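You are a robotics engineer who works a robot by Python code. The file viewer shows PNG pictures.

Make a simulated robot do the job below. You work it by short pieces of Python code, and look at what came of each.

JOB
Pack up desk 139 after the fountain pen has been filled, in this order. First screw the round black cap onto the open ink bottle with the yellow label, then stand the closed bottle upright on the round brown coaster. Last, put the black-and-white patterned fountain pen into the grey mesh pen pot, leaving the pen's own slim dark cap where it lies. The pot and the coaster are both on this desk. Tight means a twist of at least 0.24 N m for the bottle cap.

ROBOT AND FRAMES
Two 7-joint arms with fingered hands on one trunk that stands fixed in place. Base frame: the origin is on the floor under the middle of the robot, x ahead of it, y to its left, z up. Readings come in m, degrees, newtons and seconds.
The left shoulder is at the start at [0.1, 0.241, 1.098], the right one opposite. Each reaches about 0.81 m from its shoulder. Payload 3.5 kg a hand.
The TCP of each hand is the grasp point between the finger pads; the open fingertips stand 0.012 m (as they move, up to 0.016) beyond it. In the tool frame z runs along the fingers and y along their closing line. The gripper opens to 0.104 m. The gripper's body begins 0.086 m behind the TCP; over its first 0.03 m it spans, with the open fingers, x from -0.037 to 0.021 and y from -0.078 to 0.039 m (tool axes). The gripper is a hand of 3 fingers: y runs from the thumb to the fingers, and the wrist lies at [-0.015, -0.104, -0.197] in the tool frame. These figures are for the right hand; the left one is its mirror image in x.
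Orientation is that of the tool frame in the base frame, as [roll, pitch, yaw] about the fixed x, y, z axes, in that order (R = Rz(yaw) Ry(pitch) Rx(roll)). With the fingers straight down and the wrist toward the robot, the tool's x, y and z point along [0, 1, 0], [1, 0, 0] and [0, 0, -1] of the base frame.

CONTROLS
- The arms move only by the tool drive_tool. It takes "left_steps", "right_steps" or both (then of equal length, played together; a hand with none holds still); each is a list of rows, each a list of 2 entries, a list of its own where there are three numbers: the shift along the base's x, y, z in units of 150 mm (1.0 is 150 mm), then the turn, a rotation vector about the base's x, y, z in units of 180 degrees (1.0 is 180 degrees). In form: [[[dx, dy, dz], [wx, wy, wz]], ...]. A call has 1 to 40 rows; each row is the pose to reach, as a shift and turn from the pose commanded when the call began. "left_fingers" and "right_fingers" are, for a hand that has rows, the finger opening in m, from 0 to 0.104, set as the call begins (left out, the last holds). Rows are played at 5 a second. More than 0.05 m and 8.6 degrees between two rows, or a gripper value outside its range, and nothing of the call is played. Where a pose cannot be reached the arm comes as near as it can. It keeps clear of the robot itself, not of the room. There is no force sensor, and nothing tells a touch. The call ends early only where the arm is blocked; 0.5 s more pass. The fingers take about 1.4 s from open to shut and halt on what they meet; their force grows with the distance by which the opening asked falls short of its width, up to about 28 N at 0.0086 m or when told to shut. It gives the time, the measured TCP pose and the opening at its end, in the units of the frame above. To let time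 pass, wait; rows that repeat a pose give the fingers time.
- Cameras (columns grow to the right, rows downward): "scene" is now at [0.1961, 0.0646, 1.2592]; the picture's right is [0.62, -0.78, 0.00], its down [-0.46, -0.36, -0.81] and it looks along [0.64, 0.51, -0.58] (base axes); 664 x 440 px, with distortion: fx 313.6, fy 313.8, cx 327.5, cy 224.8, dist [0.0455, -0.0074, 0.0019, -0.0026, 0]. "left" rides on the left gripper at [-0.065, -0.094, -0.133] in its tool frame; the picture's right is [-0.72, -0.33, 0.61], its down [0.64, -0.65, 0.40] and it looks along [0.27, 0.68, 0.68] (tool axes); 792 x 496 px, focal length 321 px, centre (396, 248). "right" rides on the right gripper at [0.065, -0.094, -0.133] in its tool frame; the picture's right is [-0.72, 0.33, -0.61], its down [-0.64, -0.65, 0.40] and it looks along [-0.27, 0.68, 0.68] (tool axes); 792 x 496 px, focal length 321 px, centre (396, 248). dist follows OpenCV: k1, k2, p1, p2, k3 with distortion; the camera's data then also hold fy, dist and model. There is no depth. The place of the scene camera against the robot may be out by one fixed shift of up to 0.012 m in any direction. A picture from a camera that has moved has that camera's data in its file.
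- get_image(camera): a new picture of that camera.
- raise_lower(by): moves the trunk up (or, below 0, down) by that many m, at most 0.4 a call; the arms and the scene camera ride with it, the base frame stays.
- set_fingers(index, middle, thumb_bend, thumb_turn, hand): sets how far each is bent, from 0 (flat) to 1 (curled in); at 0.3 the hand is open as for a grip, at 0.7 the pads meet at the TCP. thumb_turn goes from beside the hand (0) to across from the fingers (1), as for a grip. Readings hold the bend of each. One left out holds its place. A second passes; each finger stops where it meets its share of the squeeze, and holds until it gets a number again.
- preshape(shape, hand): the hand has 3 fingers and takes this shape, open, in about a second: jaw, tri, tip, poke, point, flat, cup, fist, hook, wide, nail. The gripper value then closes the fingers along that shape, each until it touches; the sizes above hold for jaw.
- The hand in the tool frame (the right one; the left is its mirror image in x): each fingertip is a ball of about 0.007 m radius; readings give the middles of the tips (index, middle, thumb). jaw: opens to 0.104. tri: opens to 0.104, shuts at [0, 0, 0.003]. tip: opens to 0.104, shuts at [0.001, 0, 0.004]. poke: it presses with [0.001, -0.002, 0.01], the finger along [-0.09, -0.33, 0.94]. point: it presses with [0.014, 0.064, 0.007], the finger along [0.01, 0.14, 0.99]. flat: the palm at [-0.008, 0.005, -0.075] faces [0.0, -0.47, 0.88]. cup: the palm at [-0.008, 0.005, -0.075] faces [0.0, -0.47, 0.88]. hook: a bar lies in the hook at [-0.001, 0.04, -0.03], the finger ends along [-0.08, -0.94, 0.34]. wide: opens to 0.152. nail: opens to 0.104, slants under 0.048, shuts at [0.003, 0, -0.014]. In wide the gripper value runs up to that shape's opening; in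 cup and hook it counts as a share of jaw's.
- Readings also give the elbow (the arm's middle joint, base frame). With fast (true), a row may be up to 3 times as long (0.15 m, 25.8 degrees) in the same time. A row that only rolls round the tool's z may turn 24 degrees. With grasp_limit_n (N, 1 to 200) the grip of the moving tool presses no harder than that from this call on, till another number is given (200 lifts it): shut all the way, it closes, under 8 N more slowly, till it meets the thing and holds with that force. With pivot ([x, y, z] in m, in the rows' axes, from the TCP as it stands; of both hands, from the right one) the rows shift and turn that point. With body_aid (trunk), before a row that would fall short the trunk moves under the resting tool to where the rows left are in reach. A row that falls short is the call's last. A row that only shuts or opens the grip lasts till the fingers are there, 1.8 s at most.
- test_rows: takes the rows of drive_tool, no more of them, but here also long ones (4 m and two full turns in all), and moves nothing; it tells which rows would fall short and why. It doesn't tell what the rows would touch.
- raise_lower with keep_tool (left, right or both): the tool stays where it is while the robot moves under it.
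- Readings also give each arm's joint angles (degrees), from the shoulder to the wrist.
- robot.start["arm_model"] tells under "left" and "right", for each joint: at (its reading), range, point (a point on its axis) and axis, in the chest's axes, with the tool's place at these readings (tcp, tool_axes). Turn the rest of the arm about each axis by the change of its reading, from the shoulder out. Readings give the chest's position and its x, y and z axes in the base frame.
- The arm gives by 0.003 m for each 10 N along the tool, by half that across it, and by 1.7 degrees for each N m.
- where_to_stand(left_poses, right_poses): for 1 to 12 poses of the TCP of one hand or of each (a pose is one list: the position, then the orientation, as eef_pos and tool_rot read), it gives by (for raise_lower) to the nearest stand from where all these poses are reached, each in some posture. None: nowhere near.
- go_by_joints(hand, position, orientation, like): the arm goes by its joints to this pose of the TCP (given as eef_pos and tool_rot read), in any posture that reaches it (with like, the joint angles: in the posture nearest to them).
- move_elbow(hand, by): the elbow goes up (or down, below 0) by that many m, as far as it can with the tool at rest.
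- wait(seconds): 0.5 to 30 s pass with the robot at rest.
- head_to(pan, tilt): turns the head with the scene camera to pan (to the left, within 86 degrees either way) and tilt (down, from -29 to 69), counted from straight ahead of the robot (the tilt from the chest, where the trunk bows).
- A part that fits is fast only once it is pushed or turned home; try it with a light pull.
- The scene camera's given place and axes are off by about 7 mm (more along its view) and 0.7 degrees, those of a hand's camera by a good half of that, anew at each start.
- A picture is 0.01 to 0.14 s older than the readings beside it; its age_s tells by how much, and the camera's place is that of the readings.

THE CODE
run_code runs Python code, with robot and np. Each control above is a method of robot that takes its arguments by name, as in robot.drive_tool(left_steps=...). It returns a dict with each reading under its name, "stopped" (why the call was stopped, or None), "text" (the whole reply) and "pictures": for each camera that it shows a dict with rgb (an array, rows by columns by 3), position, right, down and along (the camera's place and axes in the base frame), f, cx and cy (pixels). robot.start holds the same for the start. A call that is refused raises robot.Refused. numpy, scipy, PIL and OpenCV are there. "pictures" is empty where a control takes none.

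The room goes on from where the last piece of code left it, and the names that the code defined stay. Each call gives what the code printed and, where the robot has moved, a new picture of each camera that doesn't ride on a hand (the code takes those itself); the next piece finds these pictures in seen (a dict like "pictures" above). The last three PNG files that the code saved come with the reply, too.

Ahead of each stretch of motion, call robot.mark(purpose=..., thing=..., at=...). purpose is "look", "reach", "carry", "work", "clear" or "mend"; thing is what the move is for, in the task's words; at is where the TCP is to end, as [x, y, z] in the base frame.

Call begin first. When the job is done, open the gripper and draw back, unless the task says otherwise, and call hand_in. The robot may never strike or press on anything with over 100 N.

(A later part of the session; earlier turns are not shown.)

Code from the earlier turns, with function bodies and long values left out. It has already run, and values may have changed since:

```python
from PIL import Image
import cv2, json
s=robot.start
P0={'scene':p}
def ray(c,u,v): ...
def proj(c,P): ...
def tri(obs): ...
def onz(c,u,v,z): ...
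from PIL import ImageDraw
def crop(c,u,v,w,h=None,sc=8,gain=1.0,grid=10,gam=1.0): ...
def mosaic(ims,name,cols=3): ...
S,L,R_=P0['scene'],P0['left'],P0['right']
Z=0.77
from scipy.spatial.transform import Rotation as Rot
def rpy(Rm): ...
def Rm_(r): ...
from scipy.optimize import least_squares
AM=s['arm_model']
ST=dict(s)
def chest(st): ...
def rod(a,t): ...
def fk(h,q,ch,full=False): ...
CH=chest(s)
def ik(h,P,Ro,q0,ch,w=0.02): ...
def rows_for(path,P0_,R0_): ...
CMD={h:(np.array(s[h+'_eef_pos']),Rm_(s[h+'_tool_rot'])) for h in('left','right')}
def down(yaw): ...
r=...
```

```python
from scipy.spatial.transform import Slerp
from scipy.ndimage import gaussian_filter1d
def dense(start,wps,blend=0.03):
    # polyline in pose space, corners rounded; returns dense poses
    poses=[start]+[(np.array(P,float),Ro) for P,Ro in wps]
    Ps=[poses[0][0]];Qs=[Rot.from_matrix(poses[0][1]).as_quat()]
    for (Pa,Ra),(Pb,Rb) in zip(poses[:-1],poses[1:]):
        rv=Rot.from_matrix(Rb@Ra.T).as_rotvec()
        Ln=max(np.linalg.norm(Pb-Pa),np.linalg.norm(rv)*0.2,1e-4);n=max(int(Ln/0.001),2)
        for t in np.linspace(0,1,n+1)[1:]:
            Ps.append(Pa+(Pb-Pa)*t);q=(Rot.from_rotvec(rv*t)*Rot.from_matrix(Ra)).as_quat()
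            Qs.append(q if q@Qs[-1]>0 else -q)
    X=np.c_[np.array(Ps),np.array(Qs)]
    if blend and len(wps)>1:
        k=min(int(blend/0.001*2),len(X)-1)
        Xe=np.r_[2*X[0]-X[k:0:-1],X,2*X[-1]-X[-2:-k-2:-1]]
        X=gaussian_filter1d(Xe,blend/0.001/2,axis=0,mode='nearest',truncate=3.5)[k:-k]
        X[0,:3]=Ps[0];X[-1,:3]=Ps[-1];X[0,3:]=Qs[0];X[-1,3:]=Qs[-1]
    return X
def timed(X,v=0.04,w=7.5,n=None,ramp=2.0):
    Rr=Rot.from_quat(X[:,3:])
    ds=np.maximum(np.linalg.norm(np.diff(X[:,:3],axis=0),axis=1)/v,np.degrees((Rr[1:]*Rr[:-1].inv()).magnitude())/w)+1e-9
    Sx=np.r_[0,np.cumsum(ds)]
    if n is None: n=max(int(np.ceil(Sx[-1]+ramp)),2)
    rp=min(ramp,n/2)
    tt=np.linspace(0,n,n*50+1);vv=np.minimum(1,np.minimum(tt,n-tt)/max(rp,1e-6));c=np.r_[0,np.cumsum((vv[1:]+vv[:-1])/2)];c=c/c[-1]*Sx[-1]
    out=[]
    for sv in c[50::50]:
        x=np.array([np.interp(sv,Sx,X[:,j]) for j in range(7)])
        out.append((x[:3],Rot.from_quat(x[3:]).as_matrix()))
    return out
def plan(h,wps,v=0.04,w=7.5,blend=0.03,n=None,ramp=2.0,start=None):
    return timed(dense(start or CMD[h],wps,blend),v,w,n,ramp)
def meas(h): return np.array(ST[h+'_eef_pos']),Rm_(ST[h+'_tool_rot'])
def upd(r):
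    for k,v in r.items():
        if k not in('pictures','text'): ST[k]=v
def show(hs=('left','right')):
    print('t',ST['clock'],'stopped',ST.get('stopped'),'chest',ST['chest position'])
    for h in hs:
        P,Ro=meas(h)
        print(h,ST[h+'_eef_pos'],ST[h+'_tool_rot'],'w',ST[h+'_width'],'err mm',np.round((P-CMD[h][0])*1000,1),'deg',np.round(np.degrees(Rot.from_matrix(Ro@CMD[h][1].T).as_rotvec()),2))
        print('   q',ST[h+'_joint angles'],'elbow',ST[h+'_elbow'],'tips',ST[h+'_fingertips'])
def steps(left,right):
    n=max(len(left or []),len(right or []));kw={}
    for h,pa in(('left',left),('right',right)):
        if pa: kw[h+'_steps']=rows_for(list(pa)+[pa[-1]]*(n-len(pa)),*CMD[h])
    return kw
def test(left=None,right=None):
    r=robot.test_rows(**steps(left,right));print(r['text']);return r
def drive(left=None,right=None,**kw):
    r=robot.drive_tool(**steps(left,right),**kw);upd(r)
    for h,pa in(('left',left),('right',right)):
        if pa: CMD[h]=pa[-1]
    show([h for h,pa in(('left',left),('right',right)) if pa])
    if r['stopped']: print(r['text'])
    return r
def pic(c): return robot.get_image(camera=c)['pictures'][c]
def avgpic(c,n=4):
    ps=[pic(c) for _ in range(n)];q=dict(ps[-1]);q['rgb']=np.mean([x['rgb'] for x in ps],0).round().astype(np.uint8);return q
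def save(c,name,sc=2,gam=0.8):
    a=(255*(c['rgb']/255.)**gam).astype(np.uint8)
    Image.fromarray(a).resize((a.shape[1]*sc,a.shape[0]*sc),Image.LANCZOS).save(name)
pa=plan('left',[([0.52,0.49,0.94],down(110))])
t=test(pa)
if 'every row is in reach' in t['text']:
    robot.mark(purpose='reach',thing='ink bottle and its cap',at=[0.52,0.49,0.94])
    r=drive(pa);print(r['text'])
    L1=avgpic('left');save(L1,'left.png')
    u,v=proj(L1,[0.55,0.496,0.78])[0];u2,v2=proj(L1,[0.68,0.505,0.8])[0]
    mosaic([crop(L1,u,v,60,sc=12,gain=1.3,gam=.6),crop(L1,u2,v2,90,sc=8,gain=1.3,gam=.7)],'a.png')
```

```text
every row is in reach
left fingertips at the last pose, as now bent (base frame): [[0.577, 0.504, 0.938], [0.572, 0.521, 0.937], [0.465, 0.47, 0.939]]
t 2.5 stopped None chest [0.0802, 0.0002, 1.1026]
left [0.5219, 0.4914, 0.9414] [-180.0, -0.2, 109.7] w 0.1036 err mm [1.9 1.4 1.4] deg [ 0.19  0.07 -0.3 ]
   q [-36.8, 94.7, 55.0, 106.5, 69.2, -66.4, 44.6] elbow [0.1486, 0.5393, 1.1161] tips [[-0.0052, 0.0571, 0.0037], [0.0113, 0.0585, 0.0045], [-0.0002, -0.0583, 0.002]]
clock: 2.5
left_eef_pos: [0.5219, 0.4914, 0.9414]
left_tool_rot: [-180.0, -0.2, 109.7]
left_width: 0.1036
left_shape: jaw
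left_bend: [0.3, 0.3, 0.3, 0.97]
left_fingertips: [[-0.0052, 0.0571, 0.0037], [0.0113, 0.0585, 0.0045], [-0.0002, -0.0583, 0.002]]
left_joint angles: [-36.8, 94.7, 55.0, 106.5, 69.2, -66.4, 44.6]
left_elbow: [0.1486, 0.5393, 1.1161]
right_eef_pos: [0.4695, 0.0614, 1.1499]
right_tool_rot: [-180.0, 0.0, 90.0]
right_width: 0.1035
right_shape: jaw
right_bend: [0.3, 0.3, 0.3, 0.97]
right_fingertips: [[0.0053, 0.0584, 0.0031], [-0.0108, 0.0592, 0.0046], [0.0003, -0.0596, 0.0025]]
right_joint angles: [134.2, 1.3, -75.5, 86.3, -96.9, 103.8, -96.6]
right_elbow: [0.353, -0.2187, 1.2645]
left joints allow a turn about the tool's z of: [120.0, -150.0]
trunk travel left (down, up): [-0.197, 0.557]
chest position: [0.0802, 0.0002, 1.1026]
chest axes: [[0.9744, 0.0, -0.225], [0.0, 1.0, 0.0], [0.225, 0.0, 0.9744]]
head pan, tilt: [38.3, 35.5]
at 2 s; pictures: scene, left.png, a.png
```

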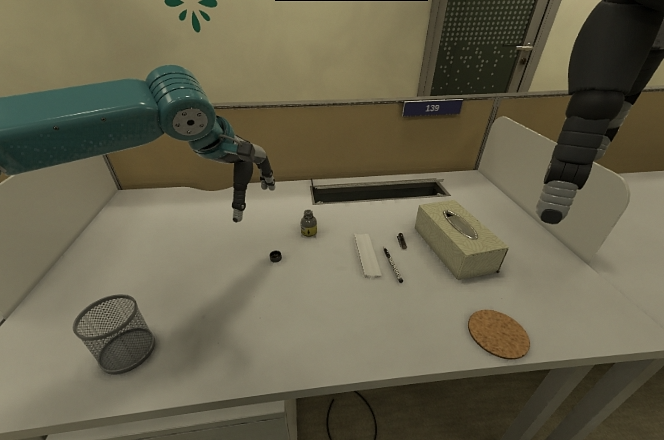

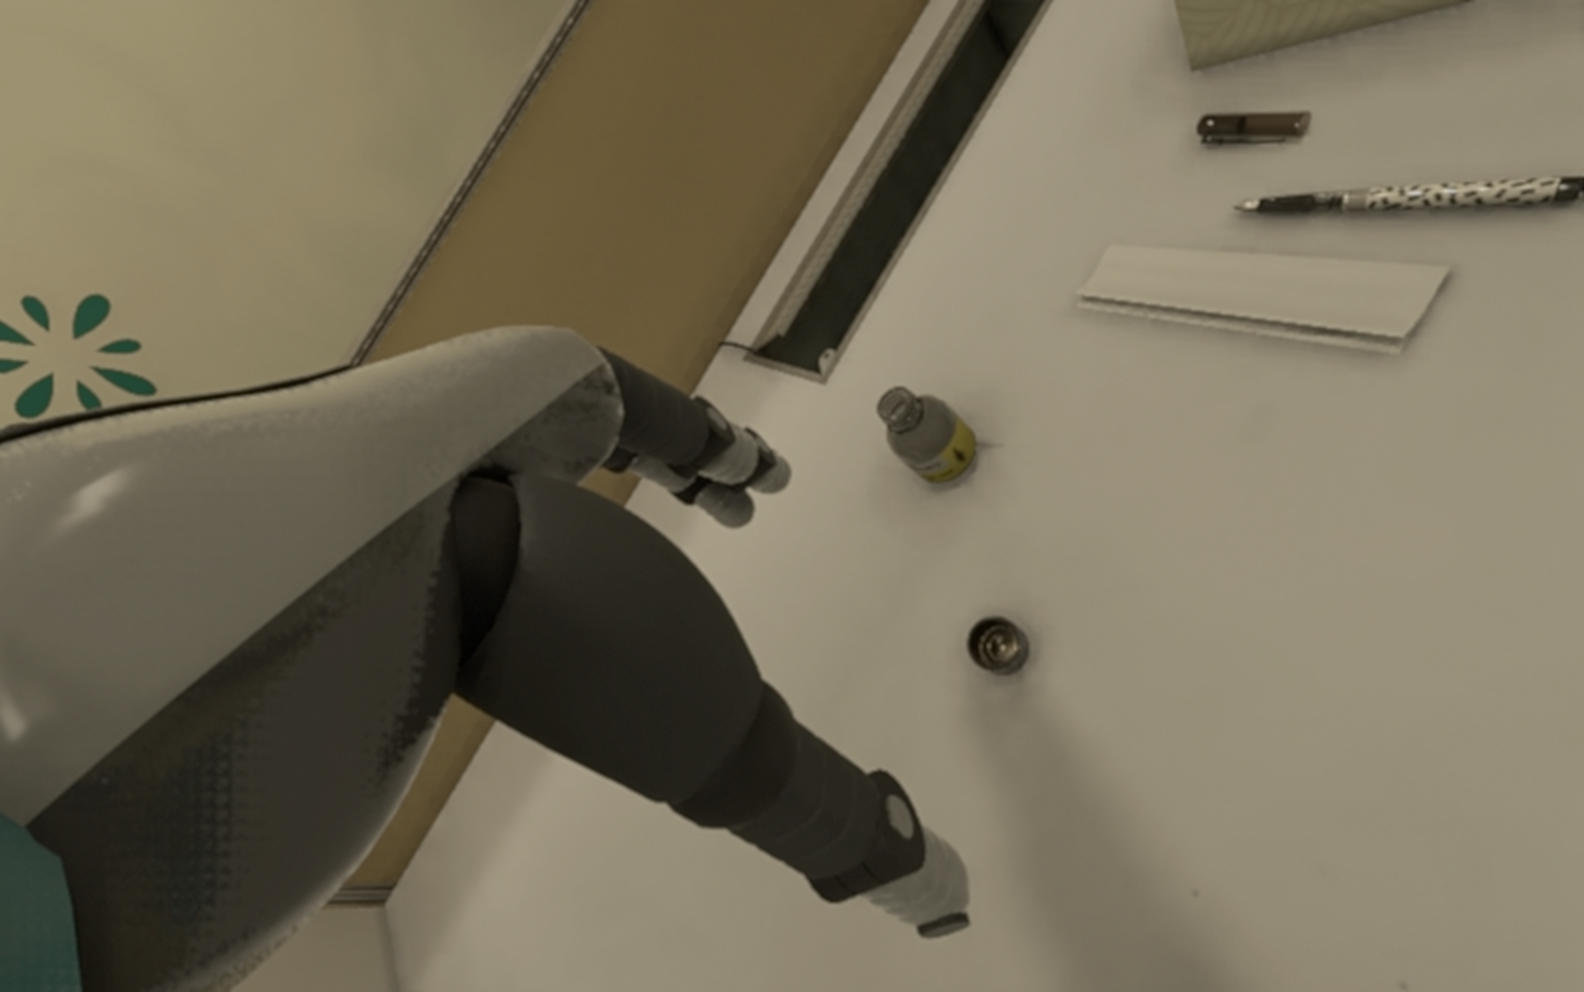

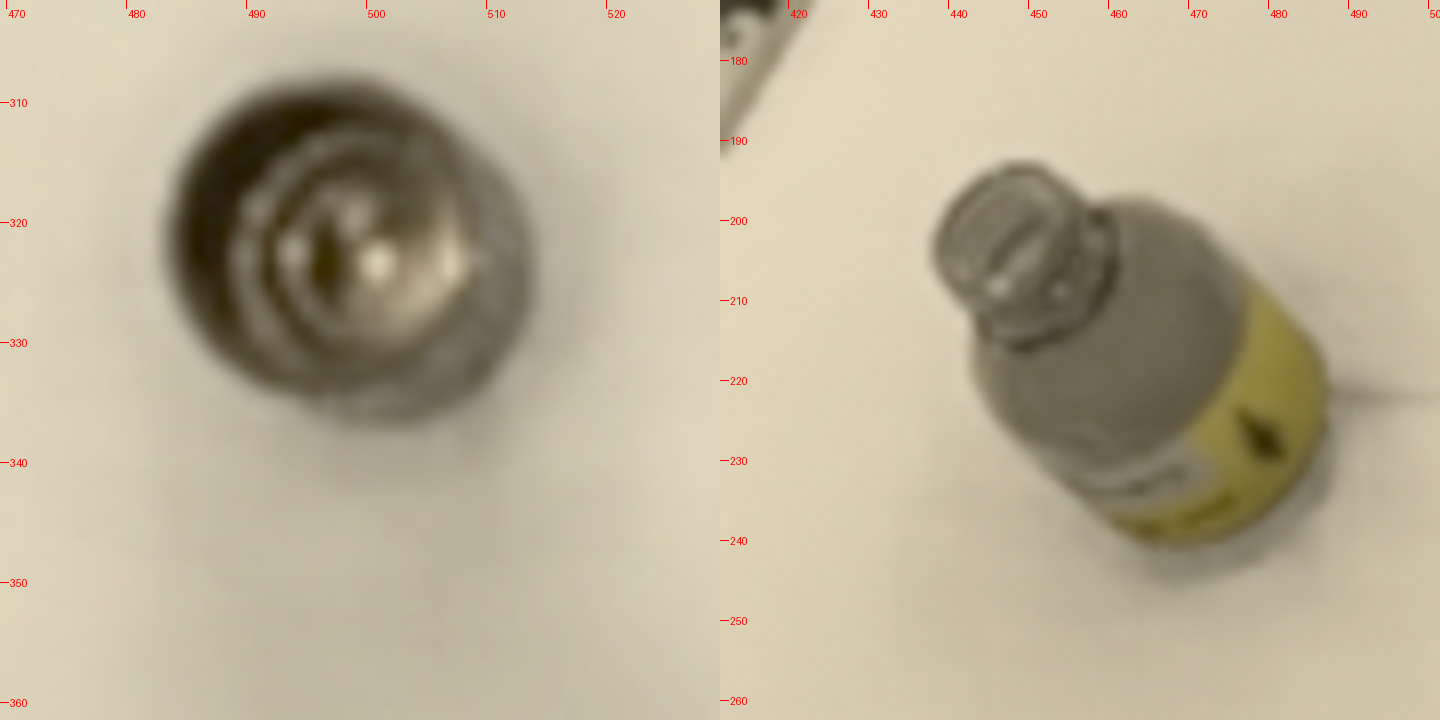

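```python
def ax(z,y):
    z=np.array(z,float);z/=np.linalg.norm(z);y=np.array(y,float);y-=z*(y@z);y/=np.linalg.norm(y);return np.c_[np.cross(y,z),y,z]
def dirv(az,el=0):
    a,e=np.radians([az,el]);return np.array([np.cos(a)*np.cos(e),np.sin(a)*np.cos(e),np.sin(e)])
def side(az,tilt): return ax(dirv(az,-tilt),dirv(az+90))
def sim(h,wps,q=None,start=None,pr=True):
    q=np.array(ST[h+'_joint angles']) if q is None else q;start=start or CMD[h];ch=chest(ST)
    for w in wps:
        worst=0
        for P,Ro in plan(h,[w],start=start,v=0.04,w=10,ramp=0.01):
            q,e=ik(h,P,Ro,q,ch);worst=max(worst,e)
        start=(np.array(w[0],float),w[1]);pts=fk(h,q,ch,True)[2]
        if pr: print(h,start[0],'q',q.round(0),'err',round(worst,1),'elb',pts[3].round(2),'wr',pts[5].round(2))
    return q
H=np.array([0.52,0.22,0.92]);azH=80
HL=side(azH-180,0);HR=ax(dirv(azH),[0,0,1])
W=np.array([0.525,0.165])
wl=[([0.55,0.496,0.83],down(100)),([0.55,0.496,0.783],down(100)),([0.55,0.496,0.83],down(100)),(H,HL),(H+0.05*dirv(azH),HL),([0.63,0.54,0.85],side(-35,25)),([0.68,0.505,0.792],side(-35,25)),([0.68,0.505,0.83],side(-35,25)),([*W,0.83],side(-70,25)),([*W,0.792],side(-70,25))]
sim('left',wl);test(left=wl)
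wr=[(H-0.05*dirv(azH),HR),(H,HR),([*W,0.88],down(205)),([*W,0.83],down(205)),([*W,0.83],down(135)),([*W,0.83],down(65))]
sim('right',wr);test(right=wr)
mosaic([crop(L1,385,245,60,sc=12,gam=.6),crop(L1,468,452,60,sc=12,gam=.6)],'a.png')
```

```text
left [0.55  0.496 0.83 ] q [-52. 102.  47.  95.  70. -39.  39.] err 0.0 elb [0.18 0.53 1.11] wr [0.44 0.49 1.03]
left [0.55  0.496 0.783] q [-59. 105.  45.  92.  65. -31.  45.] err 0.0 elb [0.2  0.53 1.11] wr [0.44 0.49 0.98]
left [0.55  0.496 0.83 ] q [-52. 102.  48.  95.  70. -39.  39.] err 0.0 elb [0.18 0.53 1.11] wr [0.44 0.49 1.03]
left [0.52 0.22 0.92] q [-64. 101.  59. 112. 162. -23.   3.] err 84.0 elb [0.18 0.53 1.1 ] wr [0.42 0.41 1.01]
left [0.5287 0.2692 0.92  ] q [-64.  98.  60. 105. 162. -32.   2.] err 87.4 elb [0.17 0.54 1.1 ] wr [0.42 0.46 1.02]
left [0.63 0.54 0.85] q [-63. 107.  33.  79. 112.  22.  70.] err 77.4 elb [0.21 0.52 1.1 ] wr [0.42 0.56 0.92]
left [0.68  0.505 0.792] q [-64. 138.   0.  73. 136.  41.  86.] err 22.0 elb [0.33 0.44 1.12] wr [0.46 0.51 0.89]
left [0.68  0.505 0.83 ] q [-63. 137.   0.  71. 131.  42.  90.] err 9.5 elb [0.32 0.45 1.12] wr [0.47 0.53 0.9 ]
left [0.525 0.165 0.83 ] q [-57. 145.  11. 121. 133.  61.  49.] err 0.0 elb [0.34 0.41 1.16] wr [0.36 0.3  0.9 ]
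left [0.525 0.165 0.792] q [-64. 145.  13. 116. 131.  61.  49.] err 4.5 elb [0.35 0.41 1.13] wr [0.36 0.3  0.87]
left hand would fall short: row 4, 5, 6, 7, 8, 9 (row 4: joint 1, 5 at its end (1 is at the shoulder); short by 0.106 m and 34.0 degrees; another posture of the arm reaches the last pose; with body_aid the robot looks for a place from which the rows are in reach)
left fingertips at the last pose, as now bent (base frame): [[0.582, 0.18, 0.797], [0.581, 0.186, 0.781], [0.471, 0.143, 0.792]]
right [0.5113 0.1708 0.92  ] q [  59.    4.  -74.   61. -158.  -54. -150.] err 16.3 elb [ 0.32 -0.23  0.89] wr [ 0.49 -0.03  0.82]
right [0.52 0.22 0.92] q [  61.   -7.  -75.   46. -159.  -58. -149.] err 0.0 elb [ 0.33 -0.18  0.91] wr [0.5  0.02 0.82]
right [0.525 0.165 0.88 ] q [ 123.  -20. -145.   50. -162.  -55.  -95.] err 23.8 elb [ 0.37 -0.12  1.17] wr [0.57 0.05 1.07]
right [0.525 0.165 0.83 ] q [ 117.  -19. -145.   52. -162.  -48. -100.] err 31.3 elb [ 0.38 -0.13  1.14] wr [0.56 0.05 1.02]
right [0.525 0.165 0.83 ] q [ 119.  -13. -125.   77. -100.   31. -120.] err 23.2 elb [ 0.38 -0.15  1.16] wr [0.46 0.08 1.03]
right [0.525 0.165 0.83 ] q [  91.  -21.  -90.   63. -138.   97.  -73.] err 18.0 elb [ 0.36 -0.11  1.04] wr [0.42 0.17 1.03]
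right hand would fall short: row 1, 2, 3, 4, 5, 6 (row 1: joint 5 at its end (1 is at the shoulder); short by 0.139 m and 62.0 degrees; no clear posture reaches the last pose from here; it does with the tool turned by [14.0, 5.0, 0.0] degrees about the base axes; with body_aid the robot looks for a place from which the rows are in reach)
right fingertips at the last pose, as now bent (base frame): [[0.579, 0.146, 0.827], [0.573, 0.13, 0.826], [0.471, 0.19, 0.828]]
at 2 s; pictures: scene, a.png
```

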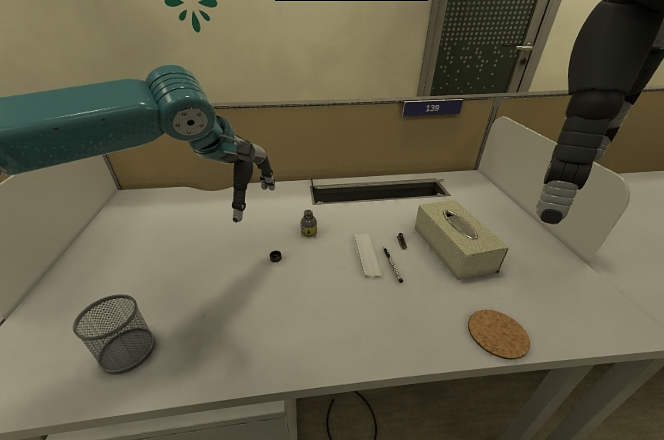

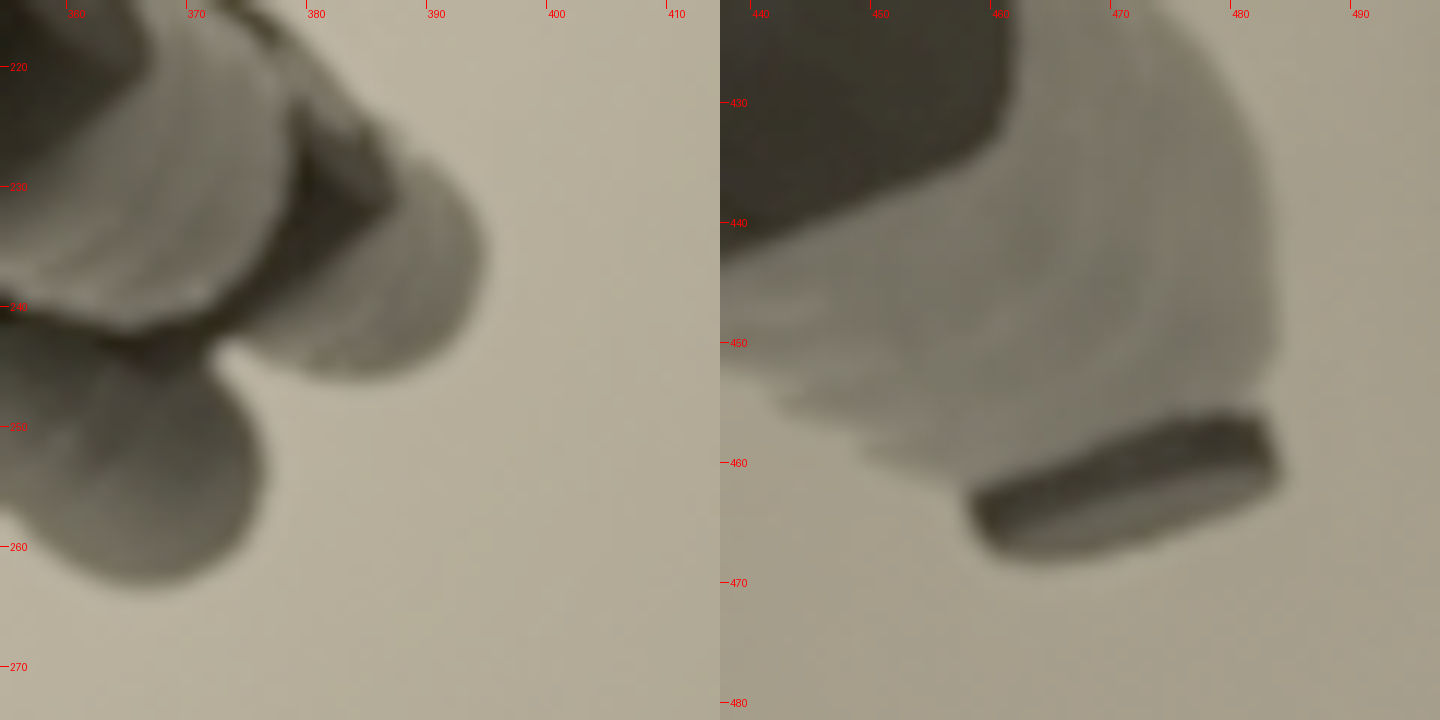

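```python
# vectorised swivel-based IK
def fkv(h,Q,ch):
    m=AM[h];N=len(Q);Rr=np.tile(np.eye(3),(N,1,1));t=np.zeros((N,3));pts=[];axs=[]
    for i in range(7):
        a=np.array(m['axis'][i]);a=a/np.linalg.norm(a);pp=np.array(m['point'][i])
        pts.append(Rr@pp+t);axs.append(Rr@a)
        Ri=Rot.from_rotvec(np.outer(np.radians(Q[:,i]-m['at'][i]),a)).as_matrix()
        t=np.einsum('nij,nj->ni',Rr,pp-Ri@pp)+t;Rr=Rr@Ri
    P=(Rr@np.array(m['tcp'])+t)@ch[1].T+ch[0];Ro=ch[1]@Rr@np.array(m['tool_axes']).T
    return P,Ro,np.stack(pts,1)@ch[1].T+ch[0],np.stack(axs,1)@ch[1].T
def ikv(h,P,Ro,Q,ch,it=40,mg=2):
    rg=np.array(AM[h]['range']);Q=Q.copy()
    for _ in range(it):
        p_,r_,pts,axs=fkv(h,Q,ch)
        e=np.c_[P-p_,0.2*Rot.from_matrix(Ro@r_.transpose(0,2,1)).as_rotvec()]
        J=np.concatenate([np.cross(axs,p_[:,None]-pts),0.2*axs],2).transpose(0,2,1)
        dq=np.einsum('nji,nj->ni',J,np.linalg.solve(J@J.transpose(0,2,1)+1e-4*np.eye(6),e[...,None])[...,0])
        dq*=np.minimum(1,0.4/(np.abs(dq).max(1,keepdims=True)+1e-9))
        Q=np.clip(Q+np.degrees(dq),rg[:,0]+mg,rg[:,1]-mg)
    p_,r_,pts,axs=fkv(h,Q,ch)
    e=np.linalg.norm(np.c_[P-p_,0.2*Rot.from_matrix(Ro@r_.transpose(0,2,1)).as_rotvec()],axis=1)
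    return Q,e,pts
rng=np.random.default_rng(0)
def sols(h,P,Ro,ch=None,N=300):
    rg=np.array(AM[h]['range']);Q,e,pts=ikv(h,np.array(P),Ro,rng.uniform(rg[:,0],rg[:,1],(N,7)),ch or chest(ST))
    ok=(e<5e-4)&(pts[:,3,2]>0.86);Q=Q[ok];pts=pts[ok]
    return Q,np.minimum(Q-rg[:,0],rg[:,1]-Q).min(1),pts
def best(h,P,Ro,ch=None,lab=''):
    Q,m,pts=sols(h,P,Ro,ch)
    if not len(Q): print(lab,'none');return
    for b2 in(0,1):
      for b in(0,1):
        k=np.where(((Q[:,5]>0)==b)&((Q[:,1]>90)==b2))[0]
        if len(k):
            i=k[np.argmax(m[k])];print(lab,Q[i].round(0),'m',m[i].round(0),'elb',pts[i,3].round(2),'z rng',pts[k,3,2].min().round(2),pts[k,3,2].max().round(2))
W=np.array([0.555,0.125])
for yaw in range(45,241,15): best('right',[*W,0.83],down(yaw),lab='R yaw %d'%yaw)
best('left',[0.55,0.496,0.783],down(105),lab='cap')
best('left',H,HL,lab='HL');best('right',H,HR,lab='HR')
best('left',[0.68,0.505,0.792],side(-25,30),lab='bottle')
best('left',[*W,0.792],side(-65,30),lab='W')
best('left',[0.657,0.044,0.797],side(-65,30),lab='coaster')
```

```text
R yaw 45 none
R yaw 60 none
R yaw 75 [ 91. -15. -89.  65.  40. -93.  95.] m 8.0 elb [ 0.38 -0.13  1.04] z rng 0.97 1.13
R yaw 75 [  92.  -15.  -91.   65. -137.   91.  -84.] m 8.0 elb [ 0.38 -0.13  1.04] z rng 0.99 1.1
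R yaw 90 [ 92.  -9. -91.  73.  43. -84.  85.] m 14.0 elb [ 0.39 -0.16  1.04] z rng 0.93 1.17
R yaw 90 [  90.  -10.  -88.   73. -140.   85.  -96.] m 13.0 elb [ 0.39 -0.16  1.03] z rng 0.97 1.16
R yaw 105 [ 92.  -4. -90.  78.  44. -75.  72.] m 19.0 elb [ 0.39 -0.19  1.04] z rng 0.91 1.19
R yaw 105 [  93.   -4.  -91.   78. -135.   75. -107.] m 19.0 elb [ 0.39 -0.19  1.04] z rng 0.95 1.17
R yaw 120 [ 96.  -1. -95.  79.  52. -62.  60.] m 22.0 elb [ 0.4  -0.21  1.06] z rng 0.9 1.21
R yaw 120 [  92.   -0.  -89.   79. -132.   66. -123.] m 23.0 elb [ 0.4  -0.21  1.04] z rng 0.93 1.2
R yaw 135 [ 97.   2. -96.  78.  62. -52.  41.] m 25.0 elb [ 0.4  -0.22  1.06] z rng 0.9 1.2
R yaw 135 [  94.    2.  -92.   78. -120.   55. -141.] m 25.0 elb [ 0.4  -0.22  1.05] z rng 0.92 1.21
R yaw 150 [ 93.   3. -89.  73.  72. -51.  14.] m 26.0 elb [ 0.4  -0.23  1.04] z rng 0.91 1.19
R yaw 150 [ 108.   -0. -111.   73.  -90.   35. -162.] m 10.0 elb [ 0.4  -0.21  1.11] z rng 0.91 1.19
R yaw 165 [ 94.   1. -90.  66.  90. -50. -14.] m 24.0 elb [ 0.4  -0.22  1.05] z rng 0.93 1.16
R yaw 165 [ 112.   -4. -121.   66.  -51.   31.  156.] m 16.0 elb [ 0.4  -0.2   1.13] z rng 0.93 1.17
R yaw 180 [ 95.  -3. -91.  54. 107. -55. -41.] m 20.0 elb [ 0.4  -0.2   1.06] z rng 0.96 1.13
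R yaw 180 [ 94.  -3. -89.  54. -74.  56. 139.] m 20.0 elb [ 0.4  -0.2   1.05] z rng 0.96 1.15
R yaw 195 [ 96. -11. -92.  36. 120. -66. -67.] m 12.0 elb [ 0.39 -0.16  1.06] z rng 1.0 1.1
R yaw 195 [ 94. -11. -88.  36. -65.  67. 114.] m 12.0 elb [ 0.39 -0.16  1.05] z rng 1.01 1.11
R yaw 210 none
R yaw 225 none
R yaw 240 none
cap [ 50.  75. -48.  94.  54. -50.  40.] m 50.0 elb [0.17 0.53 1.03] z rng 0.86 1.19
cap [  94.   78. -101.   94. -122.   41. -131.] m 41.0 elb [0.19 0.53 1.08] z rng 0.89 1.19
cap [-40. 119.  11.  94.  56. -20.  75.] m 26.0 elb [0.24 0.5  1.17] z rng 1.1 1.22
cap [ -40.  120.   11.   94. -124.   20. -104.] m 26.0 elb [0.24 0.5  1.17] z rng 1.1 1.21
HL [ 24.  35.   1.  92. 118. -64.  15.] m 46.0 elb [0.18 0.42 0.86] z rng 0.86 1.1
HL [  88.   69. -108.   92.   28.   47.  134.] m 38.0 elb [0.23 0.51 1.05] z rng 0.87 1.1
HL [ -57.  133.   11.   92. -111.  -70.  -70.] m 9.0 elb [0.31 0.46 1.14] z rng 1.11 1.16
HL [-57. 135.  10.  92.  70.  71. 110.] m 9.0 elb [0.31 0.45 1.15] z rng 1.11 1.16
HR [  65.   -6.  -84.   46. -147.  -60. -153.] m 17.0 elb [ 0.34 -0.18  0.92] z rng 0.88 1.0
HR [ 68.  -6. -91.  46.  41.  62.  24.] m 17.0 elb [ 0.34 -0.18  0.93] z rng 0.88 1.0
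bottle [ 32.  44. -11.  74.  19. -26. 100.] m 67.0 elb [0.2  0.45 0.9 ] z rng 0.86 1.09
bottle [  32.   29.   11.   74. -155.   33. -112.] m 9.0 elb [0.21 0.39 0.86] z rng 0.86 1.08
W [ 27.  42. -40. 115.   5. -36. 110.] m 29.0 elb [0.18 0.43 0.87] z rng 0.86 1.09
W [  99.   46. -134.  115.  152.   50.   13.] m 12.0 elb [0.32 0.44 1.06] z rng 1.0 1.09
coaster [ 53.  28. -59.  90.   4. -35. 119.] m 51.0 elb [0.29 0.36 0.89] z rng 0.86 1.1
at 2 s; pictures: none, as the robot has not moved
```

```python
for yaw in (0,30,45,60,75,90,120,150,180,195,210,225,240,270,300):
    print(yaw,robot.where_to_stand(right_poses=[[0.555,0.125,0.83,180,0,yaw]])['text'])
print(robot.where_to_stand(right_poses=[[0.555,0.125,0.83,180,0,y] for y in(70,90,120,150,180,210,240)],left_poses=[[0.555,0.125,0.792,*rpy(side(-65,30))]]*7)['text'])
# probe forward reach against 'by'
for x in np.arange(0.6,1.05,0.03):
    print(round(x,2),robot.where_to_stand(right_poses=[[x,-0.24,0.83,180,0,90]])['text'],end=' | ')
```

```text
0 by: None
30 by: None
45 by: None
60 by: -0.1
75 by: -0.1
90 by: -0.1
120 by: -0.1
150 by: -0.1
180 by: -0.1
195 by: -0.1
210 by: None
225 by: None
240 by: None
270 by: None
300 by: None
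by: None
0.6 by: 0.0 | 0.63 by: 0.0 | 0.66 by: 0.0 | 0.69 by: -0.1 | 0.72 by: -0.1 | 0.75 by: -0.1 | 0.78 by: -0.1 | 0.81 by: None | 0.84 by: None | 0.87 by: None | 0.9 by: None | 0.93 by: None | 0.96 by: None | 0.99 by: None | 1.02 by: None | 1.05 by: None |
at 2 s; pictures: scene
```

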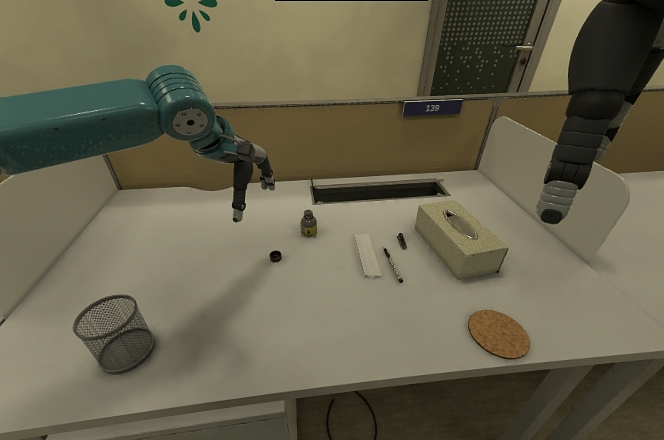

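```python
def track(h,path,q,ch=None,mg=2):
    out=[]
    for P,Ro in path:
        Q,e,pts=ikv(h,P,Ro,np.array([q],float),ch or chest(ST),it=8,mg=mg);q=Q[0];out.append((q,e[0],pts[0]))
    return out
st0=(np.array(s['left_eef_pos']),Rm_(s['left_tool_rot']))
print(track('left',plan('left',[meas('left')],start=st0,v=0.01),s['left_joint angles'])[-1][0])
def atz(h,P,Ro,z,lab=''):
    Q,m,pts=sols(h,P,Ro,N=500)
    for b in(0,1):
        k=np.where(((Q[:,5]>0)==b)&(Q[:,1]<90)&(abs(pts[:,3,2]-z)<0.012)&(pts[:,3,1]*(1 if h=='left' else -1)>0.3*(h=='left')))[0]
        if len(k):
            i=k[np.argmax(m[k])];print(lab,z,Q[i].round(0),'m',m[i].round(0),'elb',pts[i,3].round(2),'wr',pts[i,5].round(2))
W=np.array([0.54,0.135])
for z in(0.99,1.03):
    atz('left',H,HL,z,'HL')
    for az in(-10,-35,-60): atz('left',[0.68,0.505,0.792],side(az,25),z,'bottle %d'%az)
    for az in(-50,-70,-90,-110): atz('left',[*W,0.792],side(az,25),z,'W %d'%az)
    for az in(-50,-70): atz('left',[0.657,0.044,0.797],side(az,25),z,'coaster %d'%az)
S1=avgpic('scene');crop(S1,160,150,260,180,sc=6,gam=.7).save('a.png')
```

```text
[-42.034   94.7382  60.539  106.1409  69.0532 -66.6733  44.246 ]
HL 0.99 [ 53.  67. -62.  92.   2.  43. 153.] m 19.0 elb [0.2  0.51 1.  ] wr [0.45 0.43 0.9 ]
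bottle -35 0.99 [  64.   63.  -80.   64.  -69.  -11. -129.] m 43.0 elb [0.23 0.5  1.  ] wr [0.47 0.53 0.86]
bottle -35 0.99 [ 58.  63. -70.  64. 113.   8.  44.] m 51.0 elb [0.22 0.5  0.99] wr [0.47 0.53 0.86]
W -50 0.99 [  80.   48. -116.  120.  153.   68.    6.] m 11.0 elb [0.3  0.45 1.  ] wr [0.34 0.21 0.86]
W -70 0.99 [  72.   58. -102.  113.  143.   32.    3.] m 21.0 elb [0.25 0.48 1.  ] wr [0.38 0.27 0.86]
W -90 0.99 [  72.   58.  -95.  100. -129.   -8.  -92.] m 35.0 elb [0.25 0.48 1.  ] wr [0.44 0.32 0.86]
W -90 0.99 [ 62.  58. -83. 100.   8.   5. 128.] m 44.0 elb [0.24 0.48 0.98] wr [0.44 0.32 0.86]
W -110 0.99 [ 68.  51. -83.  80. 159. -36. -28.] m 5.0 elb [0.28 0.46 0.98] wr [0.51 0.34 0.86]
W -110 0.99 [ 75.  51. -93.  80. -10.  34. 144.] m 28.0 elb [0.29 0.46 1.  ] wr [0.51 0.34 0.86]
coaster -70 0.99 [  82.   33. -103.   86.  156.   28.    2.] m 8.0 elb [0.35 0.38 0.99] wr [0.5  0.18 0.87]
HL 1.03 [  79.   69.  -96.   92. -159.  -45.  -41.] m 5.0 elb [0.22 0.51 1.04] wr [0.45 0.43 0.9 ]
HL 1.03 [ 76.  69. -93.  92.  20.  45. 140.] m 32.0 elb [0.22 0.51 1.04] wr [0.45 0.43 0.9 ]
bottle -10 1.03 [  89.   58. -117.   78.   -9.  -48. -159.] m 13.0 elb [0.27 0.48 1.04] wr [0.48 0.43 0.86]
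bottle -35 1.03 [  77.   63. -102.   64.  -69.  -17. -119.] m 45.0 elb [0.24 0.5  1.02] wr [0.47 0.53 0.86]
bottle -35 1.03 [  80.   63. -106.   64.  112.   18.   62.] m 41.0 elb [0.24 0.5  1.03] wr [0.47 0.53 0.86]
W -50 1.03 [  94.   41. -134.  120.  -24.  -74. -162.] m 10.0 elb [0.33 0.42 1.04] wr [0.34 0.21 0.86]
W -50 1.03 [  87.   46. -124.  120.  154.   71.   11.] m 10.0 elb [0.31 0.44 1.02] wr [0.34 0.21 0.86]
W -70 1.03 [  88.   55. -121.  113.  -42.  -39. -164.] m 8.0 elb [0.28 0.47 1.03] wr [0.38 0.27 0.86]
W -70 1.03 [  87.   55. -121.  113.  138.   39.   15.] m 26.0 elb [0.28 0.47 1.03] wr [0.38 0.27 0.86]
W -90 1.03 [  81.   57. -107.  100. -110.  -13. -106.] m 40.0 elb [0.27 0.48 1.02] wr [0.44 0.32 0.86]
W -90 1.03 [  80.   57. -107.  100.   69.   12.   74.] m 40.0 elb [0.27 0.48 1.02] wr [0.44 0.32 0.86]
W -110 1.03 [  92.   47. -121.   80. -158.  -36.  -58.] m 6.0 elb [0.32 0.45 1.04] wr [0.51 0.34 0.86]
W -110 1.03 [  83.   50. -107.   80.    6.   34.  134.] m 38.0 elb [0.3  0.45 1.02] wr [0.51 0.34 0.86]
coaster -50 1.03 [  94.   21. -125.   92.   -8.  -61. -164.] m 8.0 elb [0.38 0.33 1.04] wr [0.46 0.12 0.87]
coaster -70 1.03 [  93.   29. -122.   86.  -30.  -33. -157.] m 15.0 elb [0.37 0.36 1.04] wr [0.5  0.18 0.87]
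coaster -70 1.03 [  94.   29. -123.   86.  150.   33.   23.] m 14.0 elb [0.37 0.36 1.04] wr [0.5  0.18 0.87]
at 2 s; pictures: a.png
```

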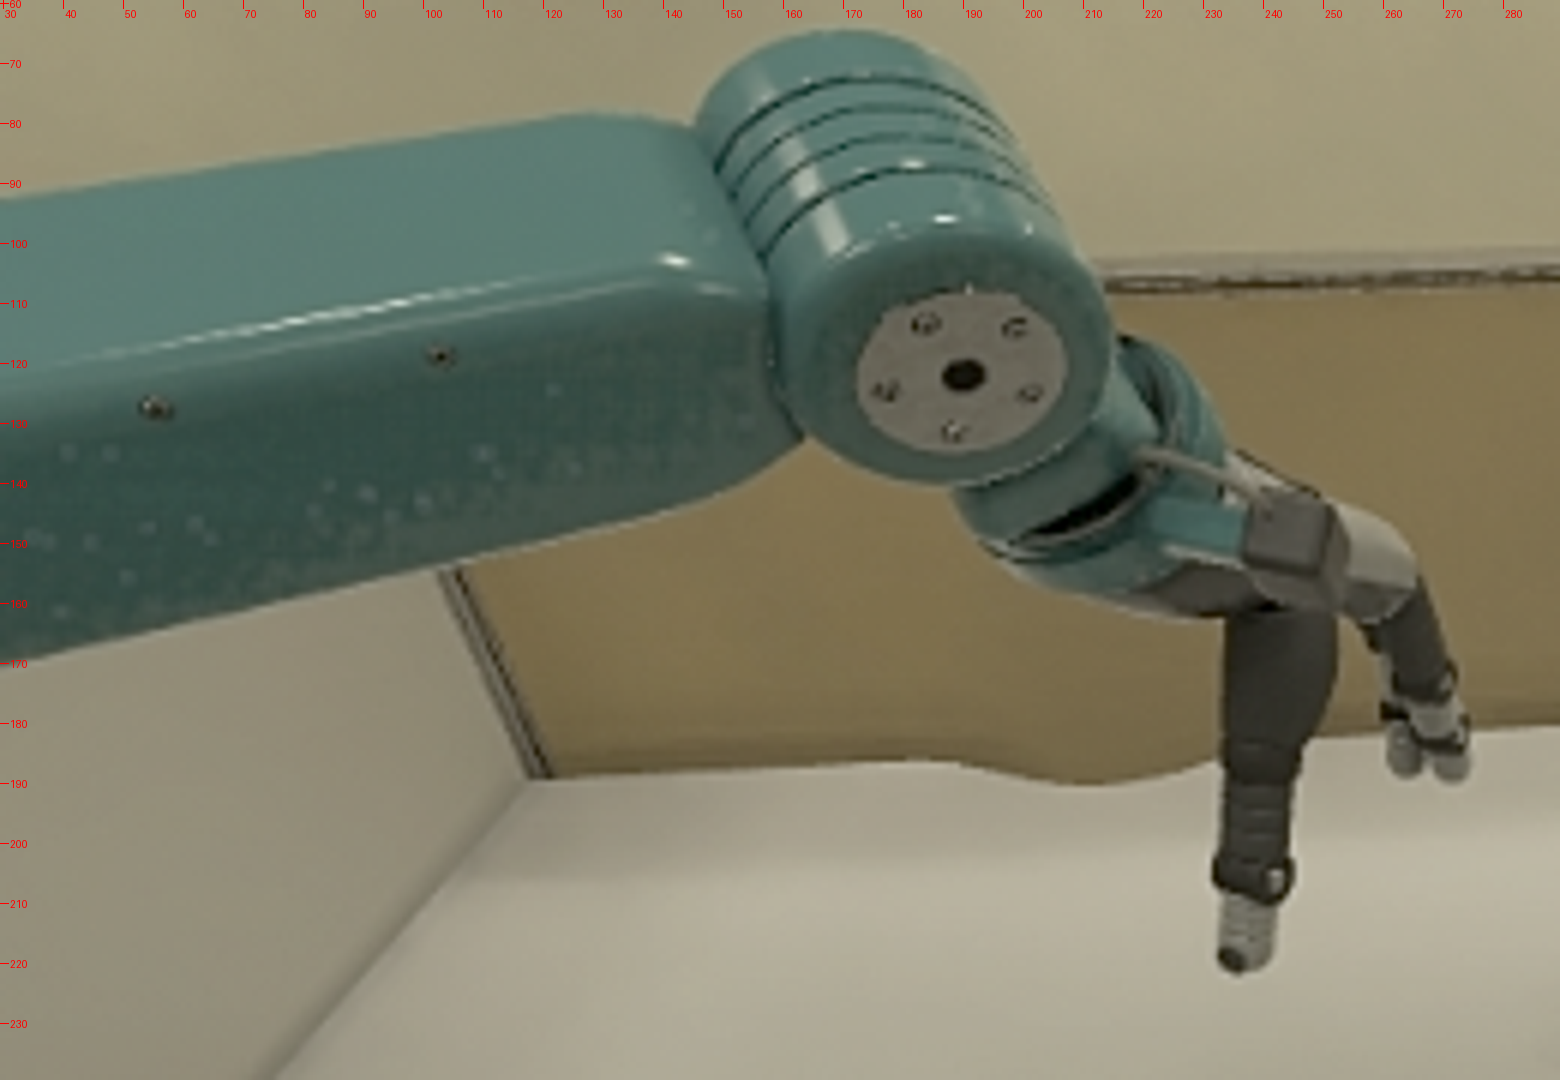

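```python
print('cap top',tri([(L,464.6,272.3),(L1,496,321),(S,275.3,253.8)]), tri([(L,464.6,272.3),(L1,496,321)]))
print('mouth',tri([(L,421.8,220.3),(L1,446.3,201.3),(S,307.8,211.8),(R_,56,51)]),tri([(L,421.8,220.3),(L1,446.3,201.3)]))
P,Ro=meas('left')
print(proj(L1,P+np.array(ST['left_fingertips'])@Ro.T))
print('cam in tool',(L1['position']-P)@Ro, np.array([L1['right'],L1['down'],L1['along']])@Ro)
robot.mark(purpose='reach',thing='round black cap',at=[0.55,0.496,0.782])
r=robot.preshape(shape='tip',hand='left');upd(r);show(['left']);print(r['left_bend'])
L2=avgpic('left');save(L2,'left.png')
P,Ro=meas('left')
print(proj(L2,P+np.array(ST['left_fingertips'])@Ro.T))
```

```text
cap top (array([0.5555, 0.4979, 0.7839]), [0.0032, 0.0049, 0.0031]) (array([0.5677, 0.5028, 0.7609]), [0.0009, 0.0009])
mouth (array([0.6793, 0.5016, 0.8319]), [0.0026, 0.0016, 0.0063, 0.0055]) (array([0.6904, 0.505 , 0.8193]), [0.0014, 0.0014])
[[381.4645 241.72  ]
 [364.3868 256.5895]
 [452.3268 425.757 ]]
cam in tool [-0.0662 -0.0936 -0.1325] [[-0.7204 -0.3258  0.6124]
 [ 0.6399 -0.6527  0.4054]
 [ 0.2677  0.684   0.6786]]
t 3.4 stopped None chest [0.0802, 0.0002, 1.1026]
left [0.5219, 0.4913, 0.9418] [179.9, -0.1, 109.7] w 0.1036 err mm [1.9 1.3 1.8] deg [ 0.13 -0.06 -0.3 ]
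   q [-36.7, 94.7, 55.0, 106.6, 69.1, -66.4, 44.6] elbow [0.1486, 0.5393, 1.1161] tips [[-0.0004, 0.0578, 0.0036], [0.0096, -0.0044, -0.0426], [-0.0002, -0.0583, 0.002]]
[0.31, 0.9, 0.3, 0.97]
[[375.8416 245.5412]
 [331.3437 308.152 ]
 [452.2036 425.6039]]
at 3 s; pictures: scene, left.png
```

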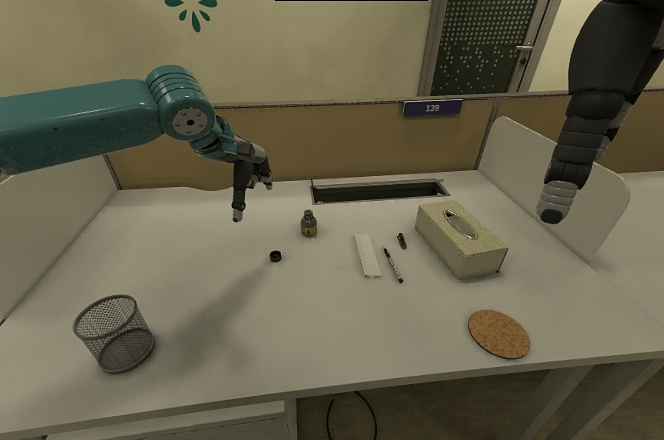

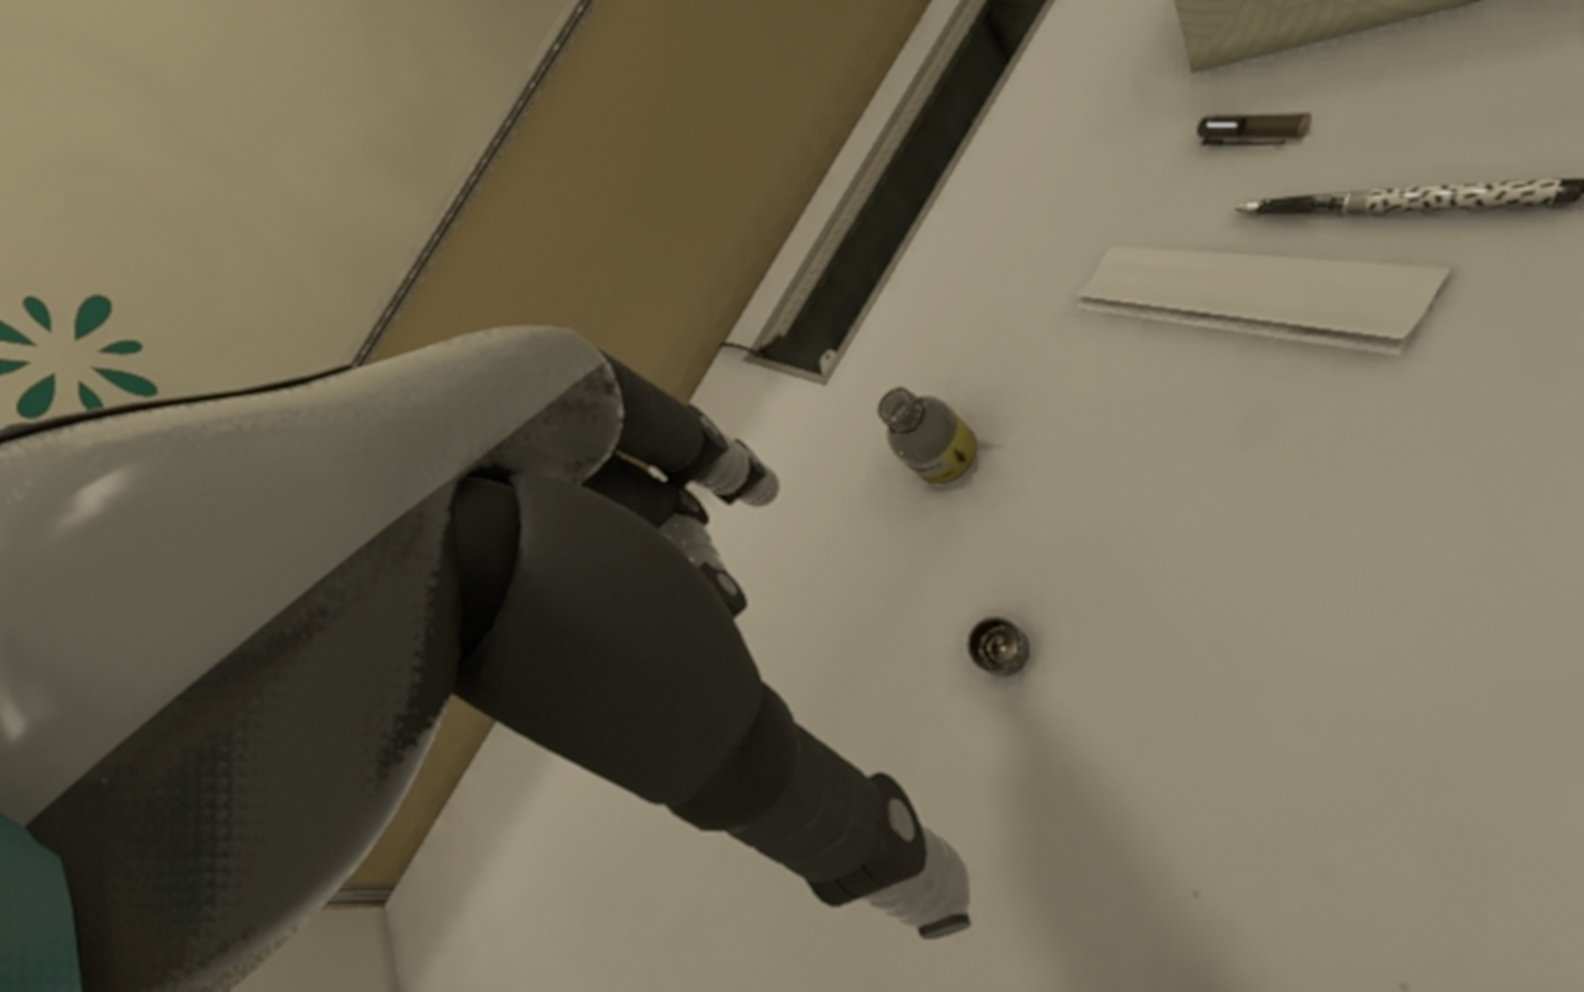

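```python
V={'S':(P0['scene'],None),'L0':(L,st0),'R0':(R_,(np.array(s['right_eef_pos']),Rm_(s['right_tool_rot']))),'L2':(L2,meas('left'))}
pa=plan('left',[([0.553,0.498,0.825],down(110))],v=0.035)
t=test(pa)
if 'every row is in reach' in t['text']:
    drive(pa,left_fingers=0.056)
    L3=avgpic('left');save(L3,'left.png');V['L3']=(L3,meas('left'));tips3=np.array(ST['left_fingertips'])
    P,Ro=meas('left');print(proj(L3,P+tips3@Ro.T))
    u,v=proj(L3,[0.555,0.498,0.78])[0];u2,v2=proj(L3,[0.68,0.505,0.8])[0]
    mosaic([crop(L3,u,v,70,sc=10,gain=1.3,gam=.6),crop(L3,u2,v2,100,sc=7,gain=1.3,gam=.7)],'a.png')
```

```text
every row is in reach
left fingertips at the last pose, as now bent (base frame): [[0.608, 0.517, 0.823], [0.547, 0.505, 0.868], [0.498, 0.478, 0.824]]
t 5.1 stopped None chest [0.0803, 0.0002, 1.1026]
left [0.5541, 0.498, 0.8242] [179.9, -0.2, 109.7] w 0.0547 err mm [ 1.1  0.  -0.8] deg [ 0.22 -0.03 -0.3 ]
   q [-51.1, 104.2, 44.1, 96.6, 61.4, -42.7, 56.4] elbow [0.1934, 0.529, 1.1209] tips [[0.0003, 0.0341, 0.0043], [0.0091, -0.0043, -0.0474], [0.0003, -0.0356, 0.0035]]
[[388.7825 271.3757]
 [327.2514 303.6969]
 [433.9552 375.0916]]
at 5 s; pictures: scene, left.png, a.png
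```

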